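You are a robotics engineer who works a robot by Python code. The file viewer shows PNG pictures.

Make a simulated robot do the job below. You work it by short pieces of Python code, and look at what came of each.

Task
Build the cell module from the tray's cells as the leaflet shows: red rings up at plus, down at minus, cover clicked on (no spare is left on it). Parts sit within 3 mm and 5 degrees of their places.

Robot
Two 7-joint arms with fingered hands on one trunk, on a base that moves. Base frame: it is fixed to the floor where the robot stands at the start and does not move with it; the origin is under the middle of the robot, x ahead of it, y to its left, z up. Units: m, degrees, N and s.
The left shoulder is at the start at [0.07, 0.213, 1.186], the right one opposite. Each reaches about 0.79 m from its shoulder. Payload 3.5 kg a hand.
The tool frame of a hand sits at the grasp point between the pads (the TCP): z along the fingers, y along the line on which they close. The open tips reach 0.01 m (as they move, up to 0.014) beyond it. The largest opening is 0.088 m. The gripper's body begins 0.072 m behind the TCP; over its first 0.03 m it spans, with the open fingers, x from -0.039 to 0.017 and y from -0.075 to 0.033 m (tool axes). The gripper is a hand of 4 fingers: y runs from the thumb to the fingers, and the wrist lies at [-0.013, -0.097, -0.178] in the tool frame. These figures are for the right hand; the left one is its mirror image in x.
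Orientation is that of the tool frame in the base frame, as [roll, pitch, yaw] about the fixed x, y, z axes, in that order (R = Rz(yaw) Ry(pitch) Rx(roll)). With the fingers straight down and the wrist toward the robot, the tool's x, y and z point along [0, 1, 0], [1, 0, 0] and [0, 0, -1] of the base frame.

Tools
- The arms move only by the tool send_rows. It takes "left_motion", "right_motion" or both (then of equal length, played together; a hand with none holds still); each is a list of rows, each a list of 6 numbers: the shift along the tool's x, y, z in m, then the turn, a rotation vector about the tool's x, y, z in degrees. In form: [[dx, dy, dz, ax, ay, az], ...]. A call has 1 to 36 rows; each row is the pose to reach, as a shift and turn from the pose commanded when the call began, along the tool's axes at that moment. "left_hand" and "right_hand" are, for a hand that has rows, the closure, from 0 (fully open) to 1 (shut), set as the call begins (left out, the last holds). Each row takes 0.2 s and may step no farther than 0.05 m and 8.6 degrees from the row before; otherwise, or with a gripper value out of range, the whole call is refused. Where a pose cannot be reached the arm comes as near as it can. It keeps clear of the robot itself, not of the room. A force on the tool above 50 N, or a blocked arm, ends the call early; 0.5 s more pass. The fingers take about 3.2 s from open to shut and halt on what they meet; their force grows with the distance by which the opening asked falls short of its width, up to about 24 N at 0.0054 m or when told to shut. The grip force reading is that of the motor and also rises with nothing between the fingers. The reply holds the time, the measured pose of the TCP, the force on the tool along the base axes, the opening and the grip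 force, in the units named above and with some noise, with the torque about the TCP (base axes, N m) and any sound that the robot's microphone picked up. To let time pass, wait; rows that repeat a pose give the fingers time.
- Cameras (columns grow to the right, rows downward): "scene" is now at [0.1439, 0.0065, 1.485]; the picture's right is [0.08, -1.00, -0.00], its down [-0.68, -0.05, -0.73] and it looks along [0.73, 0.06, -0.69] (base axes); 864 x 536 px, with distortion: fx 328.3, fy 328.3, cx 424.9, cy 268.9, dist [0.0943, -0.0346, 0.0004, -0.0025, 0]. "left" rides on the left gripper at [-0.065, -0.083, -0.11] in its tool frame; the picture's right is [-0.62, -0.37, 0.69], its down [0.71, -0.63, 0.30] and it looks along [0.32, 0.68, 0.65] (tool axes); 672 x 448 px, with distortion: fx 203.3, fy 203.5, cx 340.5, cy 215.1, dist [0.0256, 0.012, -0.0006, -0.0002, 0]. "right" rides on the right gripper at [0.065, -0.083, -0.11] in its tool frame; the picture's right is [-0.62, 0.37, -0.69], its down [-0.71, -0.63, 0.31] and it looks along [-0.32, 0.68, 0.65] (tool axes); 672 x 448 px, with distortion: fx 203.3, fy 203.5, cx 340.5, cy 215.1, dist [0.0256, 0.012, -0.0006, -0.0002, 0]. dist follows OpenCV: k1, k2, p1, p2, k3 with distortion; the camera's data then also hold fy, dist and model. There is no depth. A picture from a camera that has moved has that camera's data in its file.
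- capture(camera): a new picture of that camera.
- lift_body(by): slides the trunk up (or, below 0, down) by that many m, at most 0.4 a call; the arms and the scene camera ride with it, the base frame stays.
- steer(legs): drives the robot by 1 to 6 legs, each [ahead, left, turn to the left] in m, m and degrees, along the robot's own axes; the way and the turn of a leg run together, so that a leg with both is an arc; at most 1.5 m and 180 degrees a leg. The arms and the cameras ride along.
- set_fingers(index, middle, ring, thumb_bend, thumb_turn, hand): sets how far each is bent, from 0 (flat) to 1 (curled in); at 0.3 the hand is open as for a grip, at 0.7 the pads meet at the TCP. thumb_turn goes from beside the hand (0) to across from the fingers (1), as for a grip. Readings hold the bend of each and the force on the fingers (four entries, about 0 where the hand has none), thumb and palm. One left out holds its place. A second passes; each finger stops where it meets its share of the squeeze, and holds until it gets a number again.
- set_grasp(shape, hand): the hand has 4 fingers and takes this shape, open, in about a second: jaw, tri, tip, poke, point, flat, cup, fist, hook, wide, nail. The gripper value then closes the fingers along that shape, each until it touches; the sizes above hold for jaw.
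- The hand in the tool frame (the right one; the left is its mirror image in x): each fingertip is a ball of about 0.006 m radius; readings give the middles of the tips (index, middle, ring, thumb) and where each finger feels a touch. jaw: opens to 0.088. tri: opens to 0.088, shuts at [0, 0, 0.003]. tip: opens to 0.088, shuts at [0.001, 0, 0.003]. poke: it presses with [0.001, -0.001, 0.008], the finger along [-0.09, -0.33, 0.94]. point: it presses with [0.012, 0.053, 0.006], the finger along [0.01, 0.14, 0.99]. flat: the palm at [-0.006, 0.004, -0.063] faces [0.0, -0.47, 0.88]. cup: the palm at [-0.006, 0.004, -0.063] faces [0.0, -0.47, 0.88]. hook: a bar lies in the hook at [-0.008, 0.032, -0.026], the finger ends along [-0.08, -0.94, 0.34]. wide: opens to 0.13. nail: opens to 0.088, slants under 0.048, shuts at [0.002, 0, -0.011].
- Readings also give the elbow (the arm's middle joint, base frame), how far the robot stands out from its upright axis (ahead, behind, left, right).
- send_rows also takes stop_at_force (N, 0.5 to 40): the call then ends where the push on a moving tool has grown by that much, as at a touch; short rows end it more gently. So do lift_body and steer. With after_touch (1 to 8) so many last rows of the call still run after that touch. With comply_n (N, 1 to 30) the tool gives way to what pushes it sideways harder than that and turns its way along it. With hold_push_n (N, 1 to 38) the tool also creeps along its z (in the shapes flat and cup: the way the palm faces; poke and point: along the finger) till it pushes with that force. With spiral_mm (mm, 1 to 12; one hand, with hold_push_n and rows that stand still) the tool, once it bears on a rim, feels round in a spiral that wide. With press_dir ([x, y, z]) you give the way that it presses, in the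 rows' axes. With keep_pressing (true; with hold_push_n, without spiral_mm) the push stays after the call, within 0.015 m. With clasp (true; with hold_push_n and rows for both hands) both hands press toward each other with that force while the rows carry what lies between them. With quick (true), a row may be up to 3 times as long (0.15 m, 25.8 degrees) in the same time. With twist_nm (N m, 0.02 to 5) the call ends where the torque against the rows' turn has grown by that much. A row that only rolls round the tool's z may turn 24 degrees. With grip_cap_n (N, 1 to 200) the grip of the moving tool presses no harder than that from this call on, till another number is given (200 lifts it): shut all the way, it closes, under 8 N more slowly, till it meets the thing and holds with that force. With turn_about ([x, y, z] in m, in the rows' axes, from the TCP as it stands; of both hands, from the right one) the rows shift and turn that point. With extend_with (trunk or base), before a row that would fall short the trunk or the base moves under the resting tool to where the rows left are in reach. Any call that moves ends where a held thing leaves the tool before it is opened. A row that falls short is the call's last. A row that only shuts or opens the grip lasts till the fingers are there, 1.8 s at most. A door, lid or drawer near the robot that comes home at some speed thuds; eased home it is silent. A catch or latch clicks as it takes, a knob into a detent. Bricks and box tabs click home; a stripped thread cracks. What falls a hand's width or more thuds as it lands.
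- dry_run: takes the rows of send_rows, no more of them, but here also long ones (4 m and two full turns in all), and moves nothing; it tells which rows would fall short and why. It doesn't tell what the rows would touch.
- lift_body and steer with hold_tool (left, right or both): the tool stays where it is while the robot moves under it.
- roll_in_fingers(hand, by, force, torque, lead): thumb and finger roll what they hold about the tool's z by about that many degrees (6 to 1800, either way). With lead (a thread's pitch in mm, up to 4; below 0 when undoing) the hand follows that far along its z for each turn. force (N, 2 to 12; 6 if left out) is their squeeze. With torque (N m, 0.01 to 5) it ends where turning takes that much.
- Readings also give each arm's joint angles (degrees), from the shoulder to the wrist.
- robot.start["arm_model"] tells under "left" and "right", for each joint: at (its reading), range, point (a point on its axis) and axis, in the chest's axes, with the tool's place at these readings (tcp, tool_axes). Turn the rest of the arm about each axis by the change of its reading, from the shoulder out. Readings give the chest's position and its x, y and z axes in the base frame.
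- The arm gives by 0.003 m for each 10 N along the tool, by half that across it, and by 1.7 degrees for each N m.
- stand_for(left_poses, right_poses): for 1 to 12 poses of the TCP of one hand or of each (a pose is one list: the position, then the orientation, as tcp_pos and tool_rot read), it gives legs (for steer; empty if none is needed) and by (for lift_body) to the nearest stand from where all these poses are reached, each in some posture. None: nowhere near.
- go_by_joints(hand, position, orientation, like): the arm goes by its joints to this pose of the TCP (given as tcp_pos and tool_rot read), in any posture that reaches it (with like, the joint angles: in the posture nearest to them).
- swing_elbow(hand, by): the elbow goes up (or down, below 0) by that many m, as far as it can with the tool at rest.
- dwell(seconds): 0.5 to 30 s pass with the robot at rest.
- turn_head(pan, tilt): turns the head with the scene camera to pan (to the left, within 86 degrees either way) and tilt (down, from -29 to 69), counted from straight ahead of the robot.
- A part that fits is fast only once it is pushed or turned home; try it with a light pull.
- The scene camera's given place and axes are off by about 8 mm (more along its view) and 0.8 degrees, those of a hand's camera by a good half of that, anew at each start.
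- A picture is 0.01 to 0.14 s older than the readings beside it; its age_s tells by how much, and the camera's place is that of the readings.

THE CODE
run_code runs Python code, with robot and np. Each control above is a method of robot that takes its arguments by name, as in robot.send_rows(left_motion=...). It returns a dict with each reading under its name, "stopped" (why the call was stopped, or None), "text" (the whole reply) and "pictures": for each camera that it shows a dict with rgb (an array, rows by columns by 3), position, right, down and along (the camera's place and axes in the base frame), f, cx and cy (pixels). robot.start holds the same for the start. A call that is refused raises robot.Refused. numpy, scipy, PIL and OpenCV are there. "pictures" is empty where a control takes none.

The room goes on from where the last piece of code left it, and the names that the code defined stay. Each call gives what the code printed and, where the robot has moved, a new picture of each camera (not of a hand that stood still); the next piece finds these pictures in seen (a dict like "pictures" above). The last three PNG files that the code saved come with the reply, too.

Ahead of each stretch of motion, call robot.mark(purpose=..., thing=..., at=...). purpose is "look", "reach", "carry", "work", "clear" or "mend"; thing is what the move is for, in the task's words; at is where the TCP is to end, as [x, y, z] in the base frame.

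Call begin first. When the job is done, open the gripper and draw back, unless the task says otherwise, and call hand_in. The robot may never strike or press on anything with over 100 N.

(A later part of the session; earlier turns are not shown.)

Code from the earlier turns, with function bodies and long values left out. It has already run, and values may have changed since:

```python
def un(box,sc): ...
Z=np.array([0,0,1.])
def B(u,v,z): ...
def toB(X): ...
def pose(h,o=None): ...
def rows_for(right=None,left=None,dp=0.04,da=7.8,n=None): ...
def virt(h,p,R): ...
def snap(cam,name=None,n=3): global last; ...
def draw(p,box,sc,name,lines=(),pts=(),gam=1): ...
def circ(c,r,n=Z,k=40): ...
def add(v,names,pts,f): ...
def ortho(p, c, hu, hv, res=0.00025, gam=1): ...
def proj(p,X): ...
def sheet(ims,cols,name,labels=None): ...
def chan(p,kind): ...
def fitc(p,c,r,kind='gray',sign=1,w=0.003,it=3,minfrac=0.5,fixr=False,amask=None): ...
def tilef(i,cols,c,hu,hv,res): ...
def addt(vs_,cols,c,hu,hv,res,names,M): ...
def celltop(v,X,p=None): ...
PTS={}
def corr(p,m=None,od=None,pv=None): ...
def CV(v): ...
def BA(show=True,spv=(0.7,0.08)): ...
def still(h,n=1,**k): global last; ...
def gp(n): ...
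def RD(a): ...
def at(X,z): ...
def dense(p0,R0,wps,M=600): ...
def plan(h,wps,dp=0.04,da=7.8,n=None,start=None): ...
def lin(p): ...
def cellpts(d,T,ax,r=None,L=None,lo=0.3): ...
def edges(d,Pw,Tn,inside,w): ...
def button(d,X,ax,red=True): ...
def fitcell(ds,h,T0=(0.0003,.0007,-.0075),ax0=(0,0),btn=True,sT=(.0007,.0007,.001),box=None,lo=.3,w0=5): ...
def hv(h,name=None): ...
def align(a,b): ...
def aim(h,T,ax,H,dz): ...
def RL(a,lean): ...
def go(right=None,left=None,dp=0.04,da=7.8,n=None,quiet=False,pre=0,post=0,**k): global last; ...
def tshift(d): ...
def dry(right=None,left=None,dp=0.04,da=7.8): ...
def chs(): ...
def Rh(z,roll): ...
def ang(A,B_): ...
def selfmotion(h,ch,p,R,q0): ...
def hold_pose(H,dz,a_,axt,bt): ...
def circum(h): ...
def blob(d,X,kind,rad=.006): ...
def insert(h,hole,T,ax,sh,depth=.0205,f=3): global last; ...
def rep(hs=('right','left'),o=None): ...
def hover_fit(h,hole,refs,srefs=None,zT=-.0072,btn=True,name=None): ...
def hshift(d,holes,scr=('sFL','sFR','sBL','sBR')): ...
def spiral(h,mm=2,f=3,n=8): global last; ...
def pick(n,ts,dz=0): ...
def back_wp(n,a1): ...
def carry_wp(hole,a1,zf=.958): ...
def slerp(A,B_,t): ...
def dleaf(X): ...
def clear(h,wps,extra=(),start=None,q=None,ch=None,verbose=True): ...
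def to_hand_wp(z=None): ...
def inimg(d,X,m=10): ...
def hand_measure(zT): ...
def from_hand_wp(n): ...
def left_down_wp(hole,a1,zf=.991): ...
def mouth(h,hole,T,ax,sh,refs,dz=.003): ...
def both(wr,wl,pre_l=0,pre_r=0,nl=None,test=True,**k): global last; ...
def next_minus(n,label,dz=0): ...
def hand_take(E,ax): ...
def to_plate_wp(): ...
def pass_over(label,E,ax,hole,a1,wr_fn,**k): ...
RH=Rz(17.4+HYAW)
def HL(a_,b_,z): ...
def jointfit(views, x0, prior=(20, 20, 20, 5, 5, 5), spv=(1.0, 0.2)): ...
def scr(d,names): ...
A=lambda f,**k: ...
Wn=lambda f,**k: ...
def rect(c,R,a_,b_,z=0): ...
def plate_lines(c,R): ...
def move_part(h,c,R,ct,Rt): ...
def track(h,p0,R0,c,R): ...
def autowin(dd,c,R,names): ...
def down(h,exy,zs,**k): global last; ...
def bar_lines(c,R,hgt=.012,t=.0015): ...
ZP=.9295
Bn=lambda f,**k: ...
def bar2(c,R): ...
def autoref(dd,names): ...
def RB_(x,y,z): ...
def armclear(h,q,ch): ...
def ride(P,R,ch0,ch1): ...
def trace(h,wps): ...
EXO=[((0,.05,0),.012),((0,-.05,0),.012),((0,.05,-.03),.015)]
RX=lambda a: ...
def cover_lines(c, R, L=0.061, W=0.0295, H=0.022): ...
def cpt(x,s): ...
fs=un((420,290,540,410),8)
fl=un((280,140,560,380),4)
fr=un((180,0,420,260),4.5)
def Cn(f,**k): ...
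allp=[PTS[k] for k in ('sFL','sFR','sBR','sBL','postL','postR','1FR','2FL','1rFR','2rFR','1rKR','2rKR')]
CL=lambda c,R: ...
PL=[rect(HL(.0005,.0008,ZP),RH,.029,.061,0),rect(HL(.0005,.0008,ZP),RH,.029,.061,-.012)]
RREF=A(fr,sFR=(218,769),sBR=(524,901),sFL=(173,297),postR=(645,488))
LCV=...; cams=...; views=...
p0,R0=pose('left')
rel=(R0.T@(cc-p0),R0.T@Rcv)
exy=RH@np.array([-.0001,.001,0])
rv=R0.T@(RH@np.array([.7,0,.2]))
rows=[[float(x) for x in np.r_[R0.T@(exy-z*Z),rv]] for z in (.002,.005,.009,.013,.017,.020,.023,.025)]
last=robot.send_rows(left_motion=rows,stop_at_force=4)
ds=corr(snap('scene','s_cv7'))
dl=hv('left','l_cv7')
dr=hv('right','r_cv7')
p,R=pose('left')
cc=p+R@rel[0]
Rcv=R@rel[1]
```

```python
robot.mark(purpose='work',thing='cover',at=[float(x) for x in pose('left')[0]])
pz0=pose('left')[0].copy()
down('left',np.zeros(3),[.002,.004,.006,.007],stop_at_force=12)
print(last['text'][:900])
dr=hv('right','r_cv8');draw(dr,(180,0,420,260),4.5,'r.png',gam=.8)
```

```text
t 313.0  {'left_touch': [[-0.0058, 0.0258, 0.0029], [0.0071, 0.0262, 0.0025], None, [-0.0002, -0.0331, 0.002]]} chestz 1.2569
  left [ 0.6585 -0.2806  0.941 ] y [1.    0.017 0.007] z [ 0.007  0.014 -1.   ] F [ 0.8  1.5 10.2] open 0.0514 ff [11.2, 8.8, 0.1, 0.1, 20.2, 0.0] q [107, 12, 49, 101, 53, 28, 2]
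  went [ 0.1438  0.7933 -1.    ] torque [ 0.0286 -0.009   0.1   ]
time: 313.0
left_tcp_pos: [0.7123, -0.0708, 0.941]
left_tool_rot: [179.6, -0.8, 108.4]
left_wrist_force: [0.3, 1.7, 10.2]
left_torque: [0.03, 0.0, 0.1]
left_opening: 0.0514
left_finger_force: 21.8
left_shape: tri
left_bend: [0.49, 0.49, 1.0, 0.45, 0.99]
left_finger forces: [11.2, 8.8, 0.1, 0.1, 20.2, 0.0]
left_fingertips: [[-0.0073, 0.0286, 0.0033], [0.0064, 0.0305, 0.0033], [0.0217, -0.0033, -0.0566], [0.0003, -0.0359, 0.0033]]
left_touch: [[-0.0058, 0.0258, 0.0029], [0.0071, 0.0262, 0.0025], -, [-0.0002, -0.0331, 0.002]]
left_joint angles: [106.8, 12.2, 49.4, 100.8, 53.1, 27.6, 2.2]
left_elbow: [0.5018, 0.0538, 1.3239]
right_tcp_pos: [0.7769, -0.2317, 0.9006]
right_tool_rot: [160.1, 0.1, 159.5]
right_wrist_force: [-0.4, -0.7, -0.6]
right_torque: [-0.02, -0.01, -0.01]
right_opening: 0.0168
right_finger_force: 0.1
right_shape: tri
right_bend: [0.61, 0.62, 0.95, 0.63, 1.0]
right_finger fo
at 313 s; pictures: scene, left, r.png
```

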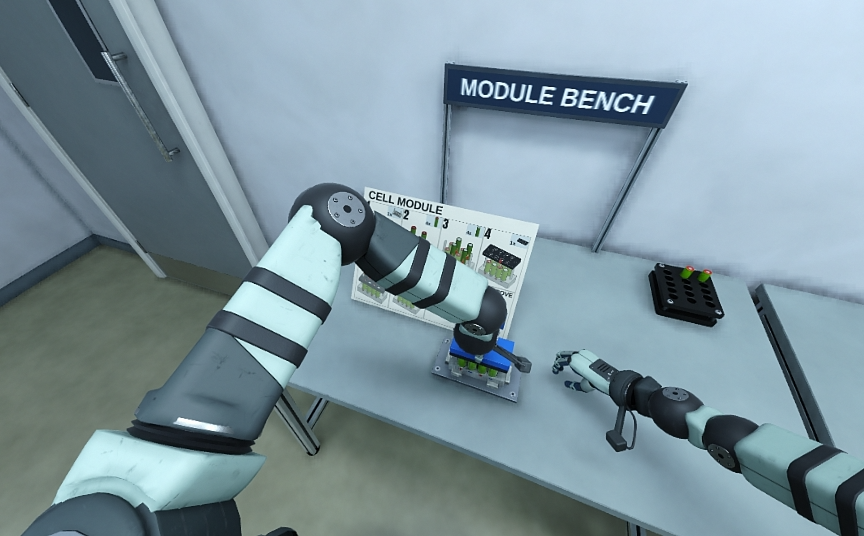

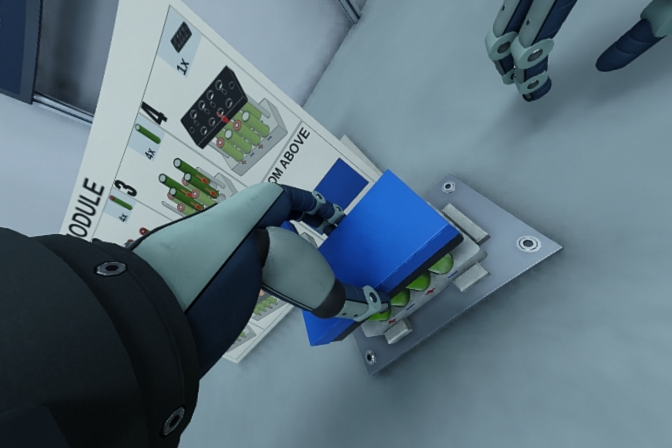

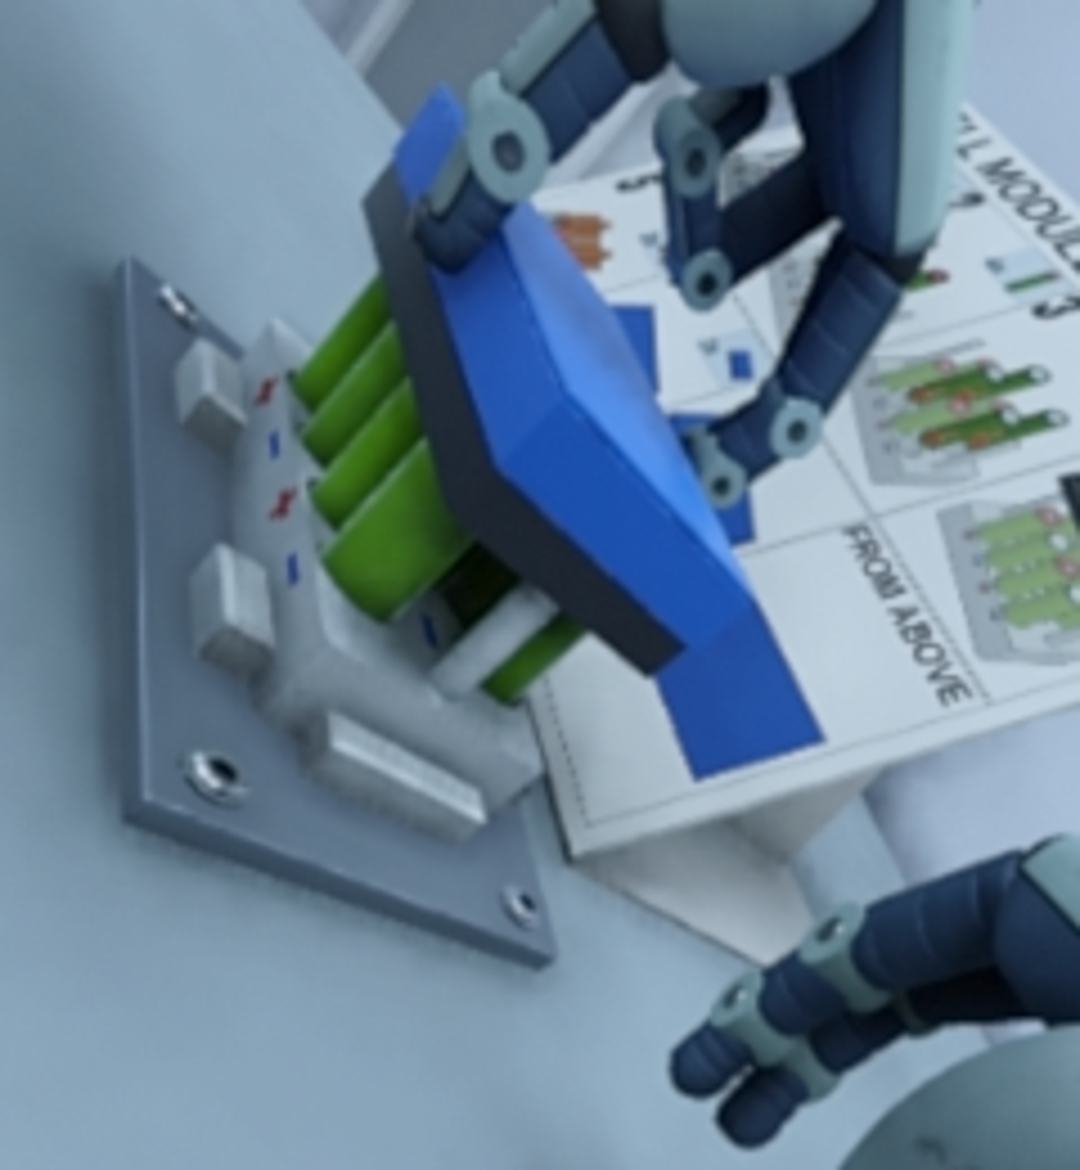

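```python
down('left',np.zeros(3),[-.004,-.007,-.009,-.010,-.010,-.010],stop_at_force=15)
print({k:v for k,v in last.items() if 'mean' in k or 'heard' in k})
dr=hv('right','r_cv9');draw(dr,(180,0,420,260),4.5,'r.png',gam=.8)
dl=hv('left','l_cv9');draw(dl,(280,140,560,380),4,'l.png',gam=.8)
```

```text
t 314.4  {'left_mean force': [0.96, 0.14, -5.05], 'left_touch': [[-0.0078, 0.0253, 0.0031], [0.0068, 0.028, 0.0038], None, [0.0007, -0.0336, 0.0023]], 'right_mean force': [0.05, -0.06, -0.03]} chestz 1.2561
  left [ 0.6573 -0.2801  0.9424] y [ 1.     0.016 -0.   ] z [-0.     0.014 -1.   ] F [ 0.1  0.5 -5.9] open 0.0513 ff [11.3, 9.0, 0.0, 0.0, 19.7, 0.1] q [107, 12, 50, 102, 54, 27, 3]
  went [-1.2106  0.4842  1.4   ] torque [ 0.0053 -0.1169  0.07  ]
{'left_mean force': [0.96, 0.14, -5.05], 'right_mean force': [0.05, -0.06, -0.03]}
at 314 s; pictures: scene, r.png, l.png
```

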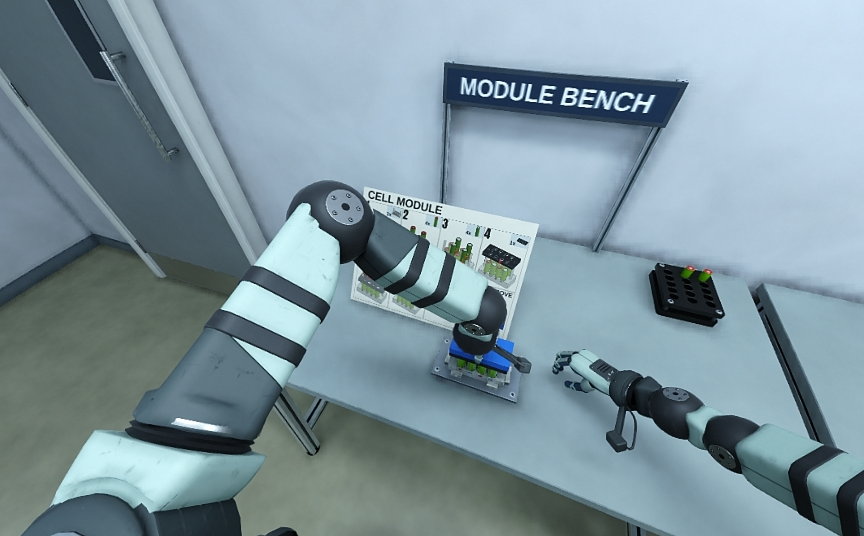

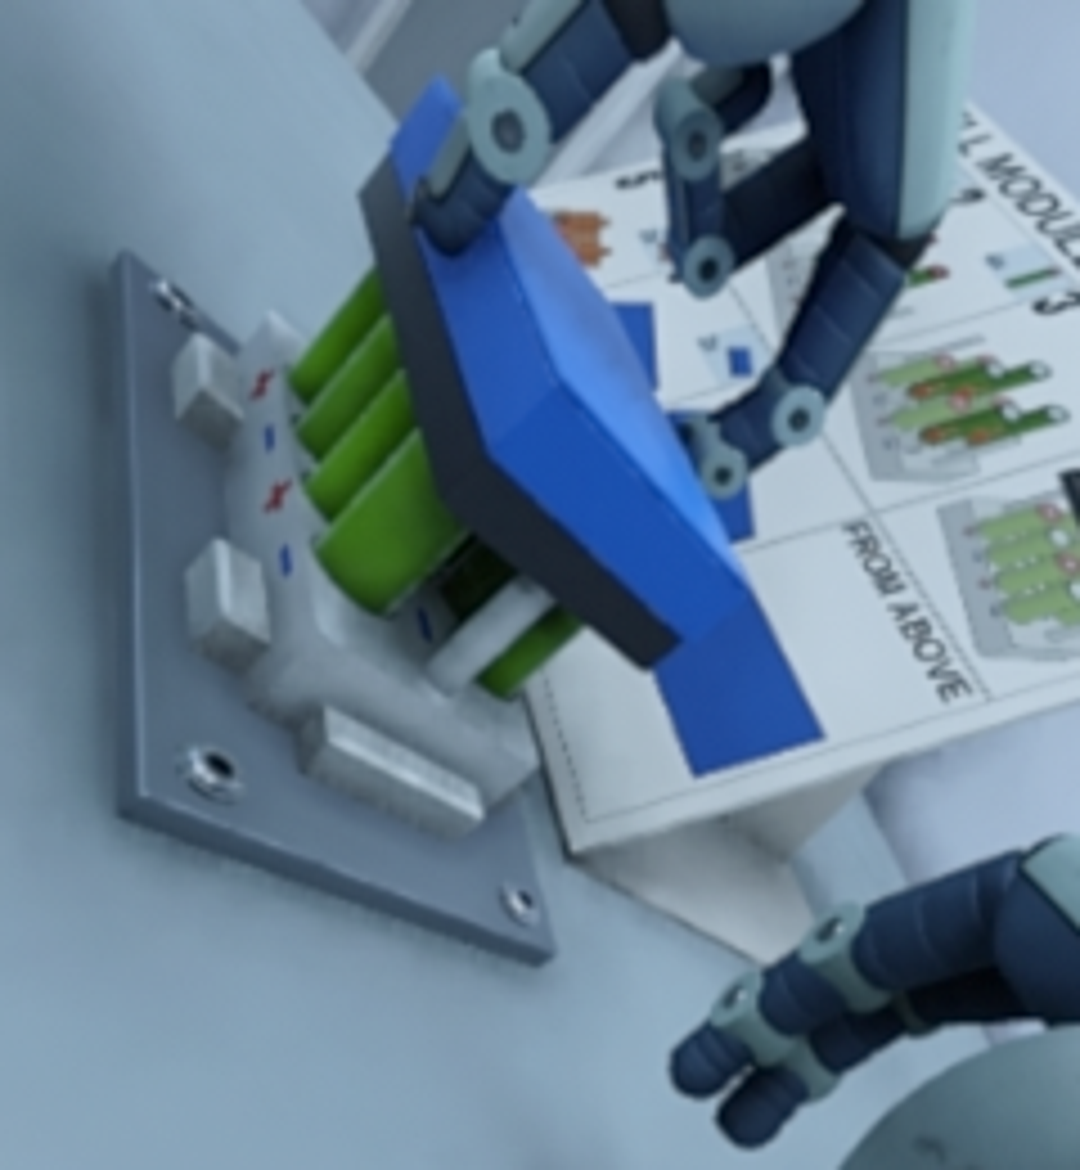

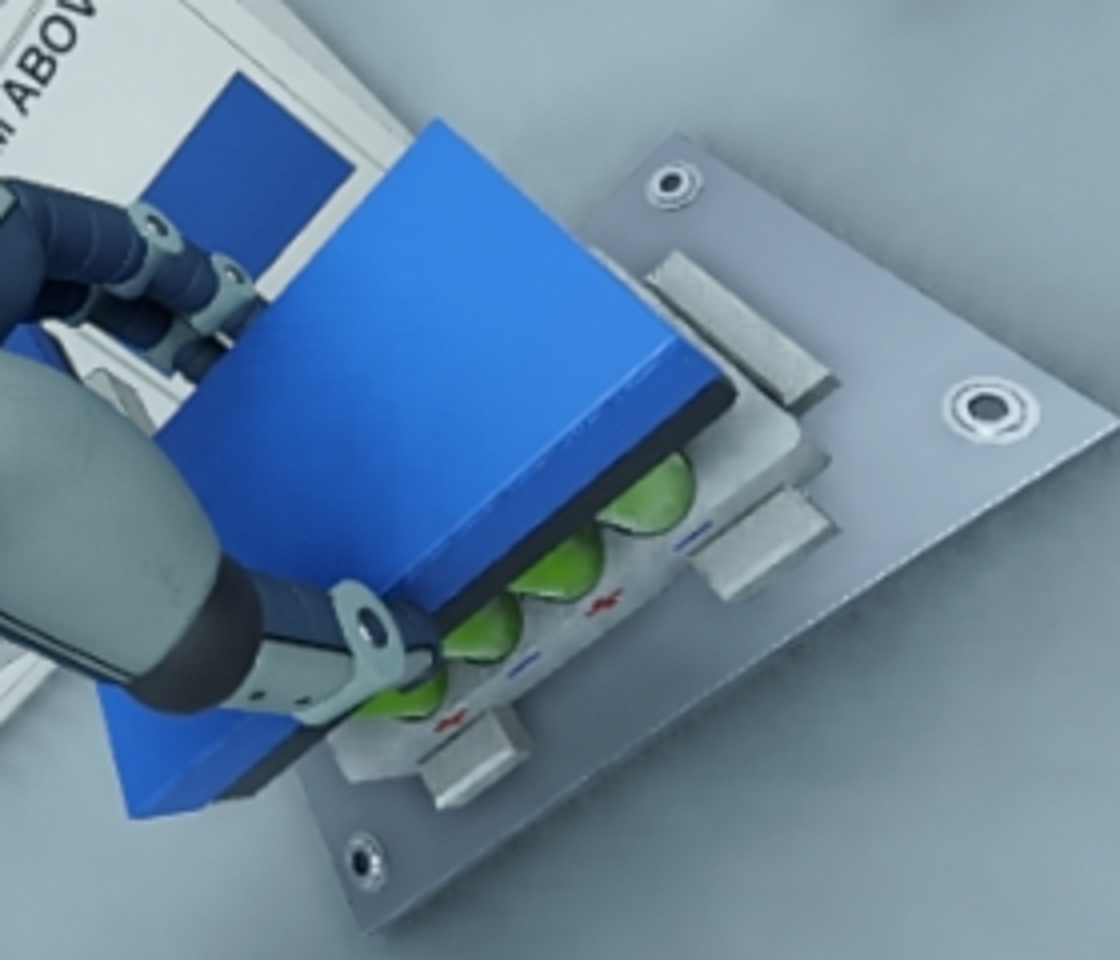

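```python
down('left',np.zeros(3),[.002,.0035])
PLf=B(.58,-.17,1.10)
robot.mark(purpose='clear',thing='cover',at=[float(x) for x in PLf])
still('left',1,left_hand=.12)
assert last['left_opening']>.07
p,R=pose('left');pr,Rr=pose('right')
wl=[(at(p,.99),R,.025),(PLf,RD(-20))]
wr=[(B(.59,-.51,1.03),RD(45)@RX(-12))]
assert clear('left',wl,extra=EXO)>.02
both(wr,wl)
ds=corr(snap('scene','s_end'));dl=hv('left','l_end');dr=hv('right','r_end')
ct=HL(.0003,.0005,ZP+.018)
for d_,n_,m_ in ((ds,'s.png',8),(dl,'l.png',4.5),(dr,'r.png',5)):
    uv=proj(d_,np.array(allp[:4]+[ct+RH@np.array([a*.029,b*.061,0]) for a in(1,-1) for b in (1,-1)]));bx=tuple(int(x) for x in np.r_[uv.min(0)-20,uv.max(0)+20]);print(n_,bx);draw(d_,bx,m_,n_,gam=.8)
```

```text
t 315.7  {'left_touch': [[-0.0074, 0.0264, 0.0035], [0.0059, 0.0259, 0.0038], None, [-0.0004, -0.0323, 0.0021]]} chestz 1.2563
  left [ 0.6572 -0.283   0.9412] y [1.    0.016 0.002] z [ 0.002  0.012 -1.   ] F [-0.4  0.8  2.3] open 0.0514 ff [10.7, 8.9, 0.1, 0.0, 19.9, 0.0] q [107, 12, 49, 101, 53, 28, 2]
  went [-0.1693 -2.8812 -1.2   ] torque [ 0.0363 -0.0847  0.02  ]
t 317.3  {'left_mean force': [0.19, -0.1, 1.32], 'right_mean force': [-0.13, -0.06, -0.06]} chestz 1.2568
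  left [ 0.6565 -0.2811  0.94  ] y [ 1.     0.014 -0.002] z [-0.002  0.014 -1.   ] F [-0.4 -0.2  0.6] open 0.0812 ff [0.0, 0.1, 0.1, 0.0, 0.1, 0.0] q [107, 12, 49, 101, 53, 27, 2]
    tips [[-0.0083, 0.0448, 0.0029], [0.0079, 0.0445, 0.0036], [0.0207, -0.0048, -0.0471], [0.0005, -0.0462, 0.0027]]
  clear of leaflet left (np.float64(0.055), 'hand5', 0) q [139.  53.  51. 133.  54.  11. -30.]
t 319.4  {} chestz 1.2562
  right [ 0.591  -0.5087  1.03  ] y [0.689 0.694 0.211] z [ 0.149  0.15  -0.977] F [-0.7 -0.4  0.4] open 0.0168 ff [0.1, 0.0, 0.1, 0.1, 0.0, 0.0] q [121, 55, 42, 119, 14, 2, -82]
  left [ 0.5804 -0.1705  1.1005] y [ 0.938 -0.345  0.003] z [ 0.003 -0.003 -1.   ] F [-0.2 -0.8  0.3] open 0.081 ff [0.0, 0.0, 0.0, 0.0, 0.0, 0.1] q [139, 53, 51, 133, 54, 11, -29]
s.png (417, 305, 537, 413)
l.png (370, 123, 515, 275)
r.png (203, 74, 323, 228)
at 319 s; pictures: scene, right, left, s.png, l.png, r.png
```

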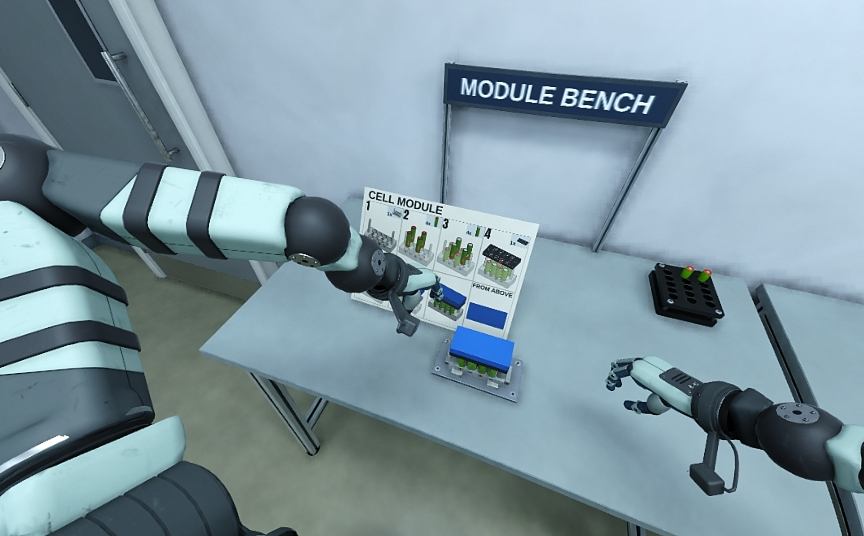

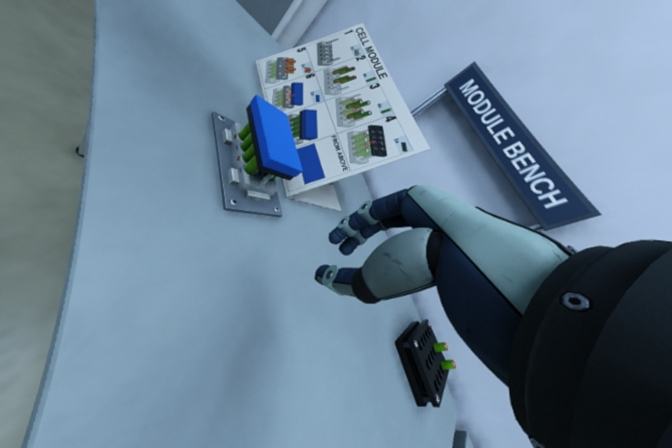

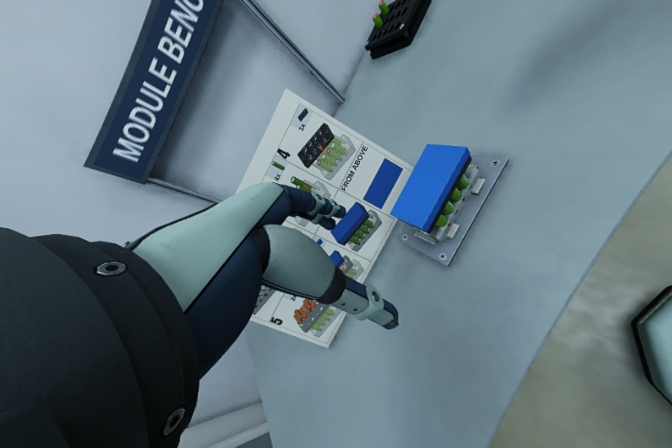

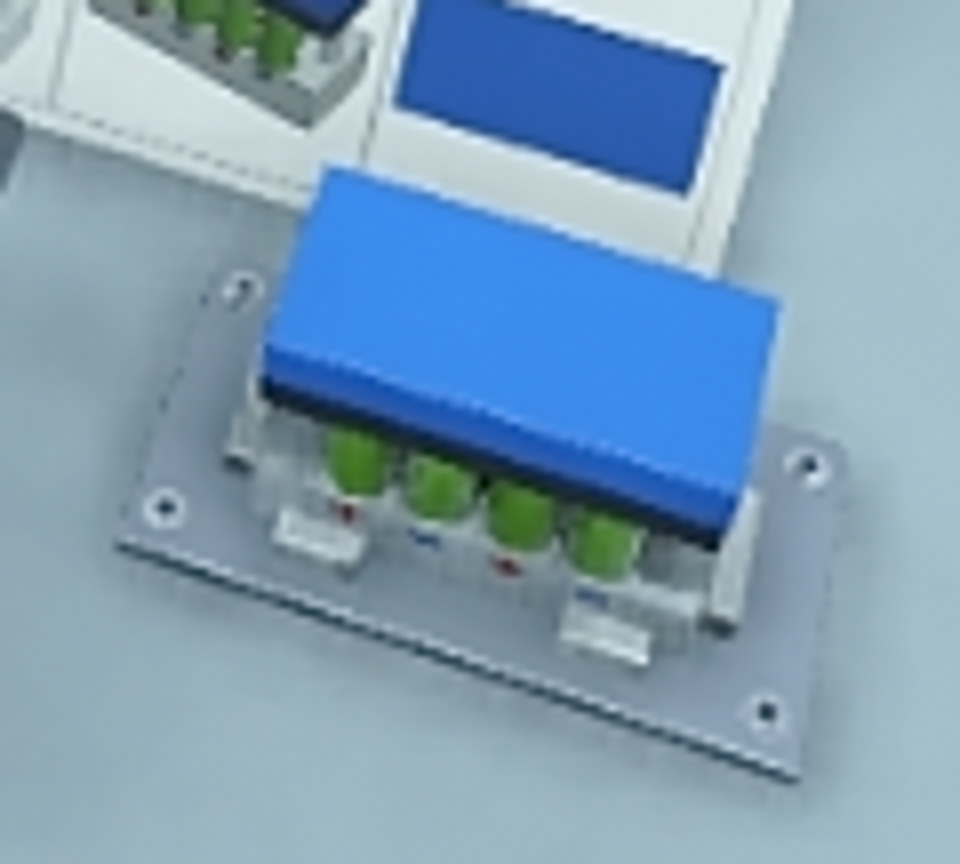

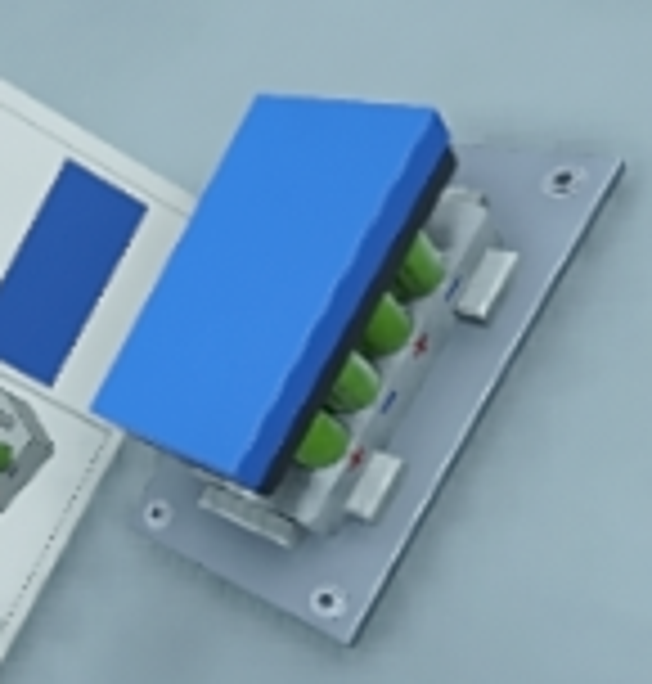

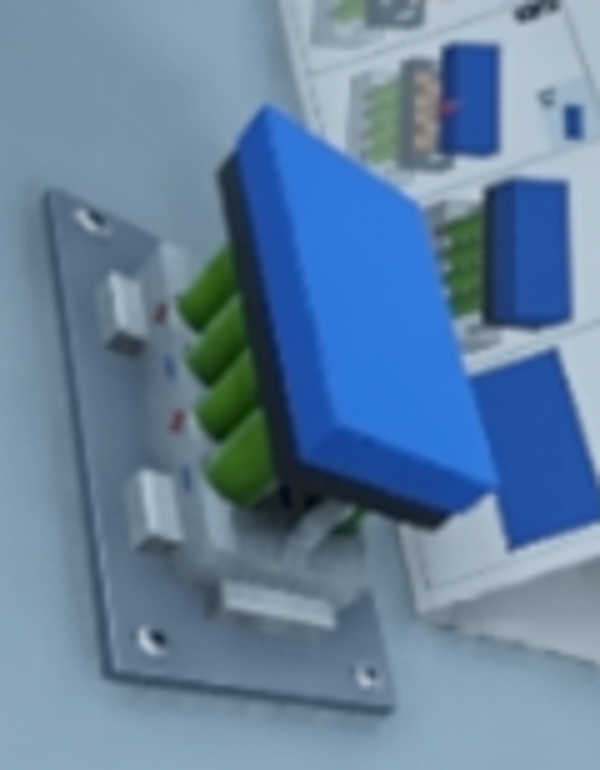

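```python
fs=un((417,305,537,413),8);fl=un((370,123,515,275),4.5);fr=un((203,74,323,228),5)
views=[(dl,A(fl,sFR=(563,179),sFL=(326,600),sBL=(155,513)),Cn(fl,KRt=(257,95),FRt=(436,107),KLt=(89,410),FLt=(237,476),FLb=(261,490))),
(dr,A(fr,sFR=(155,637),sBR=(370,674),sFL=(94,217)),Cn(fr,FLt=(267,102),KRt=(497,484),FRt=(334,424),FRb=(302,463),FLb=(234,149))),
(ds,scr(ds,['sFL','sFR','sBR']),Cn(fs,KLt=(326,165),KRt=(779,299),FLt=(265,342),FRt=(739,494),FRb=(728,532)))]
cc,Rcv,cams=jointfit(views,[0,0,947,0,0,0])
print('expected top',(ZP+.018)*1e3)
draw(ds,(340,170,740,410),3,'s.png',pts=[PTS[k] for k in ('leafTR','leafBR','leafBL','tBL','tFL','tFR')])
```

```text
part [ -0.62   0.37 947.23   0.03  -2.19  -0.02] sd [0.37 0.3  0.52 0.33 0.56 0.21]
  cam [ 0.37 -0.73  1.29  0.    0.2   0.05] refs [ 0.1 -0.1  0.   0.3  0.3  0.2] pts [ 0.  -0.1 -0.2  0.8  0.4 -0.1 -0.  -0.5 -0.5 -0.4]
  cam [ 0.77 -0.14 -0.1   0.09  0.36 -0.39] refs [0.2 0.4 0.1 0.1 0.3 0. ] pts [-0.8  0.4  0.1 -0.1  0.4  0.1 -0.4 -0.4 -0.1 -0.6]
  cam [ 0.15  0.29  0.4  -0.01 -0.03  0.01] refs [-0.  -0.1  0.   0.  -0.2 -0.1] pts [ 0.3  0.  -0.3  0.1  0.3  0.3  0.   0.2 -0.1 -0.4]
expected top 947.5
at 319 s; pictures: s.png
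```

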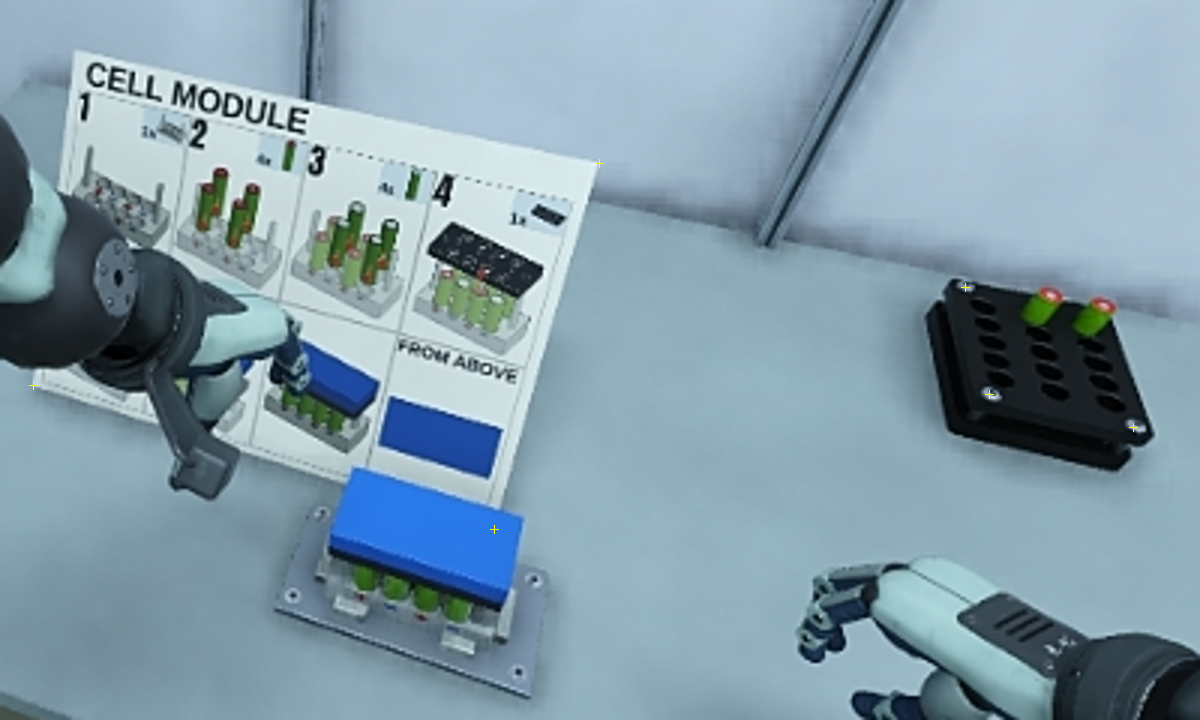

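Request:
hand_in()

```text
Handed in.
```

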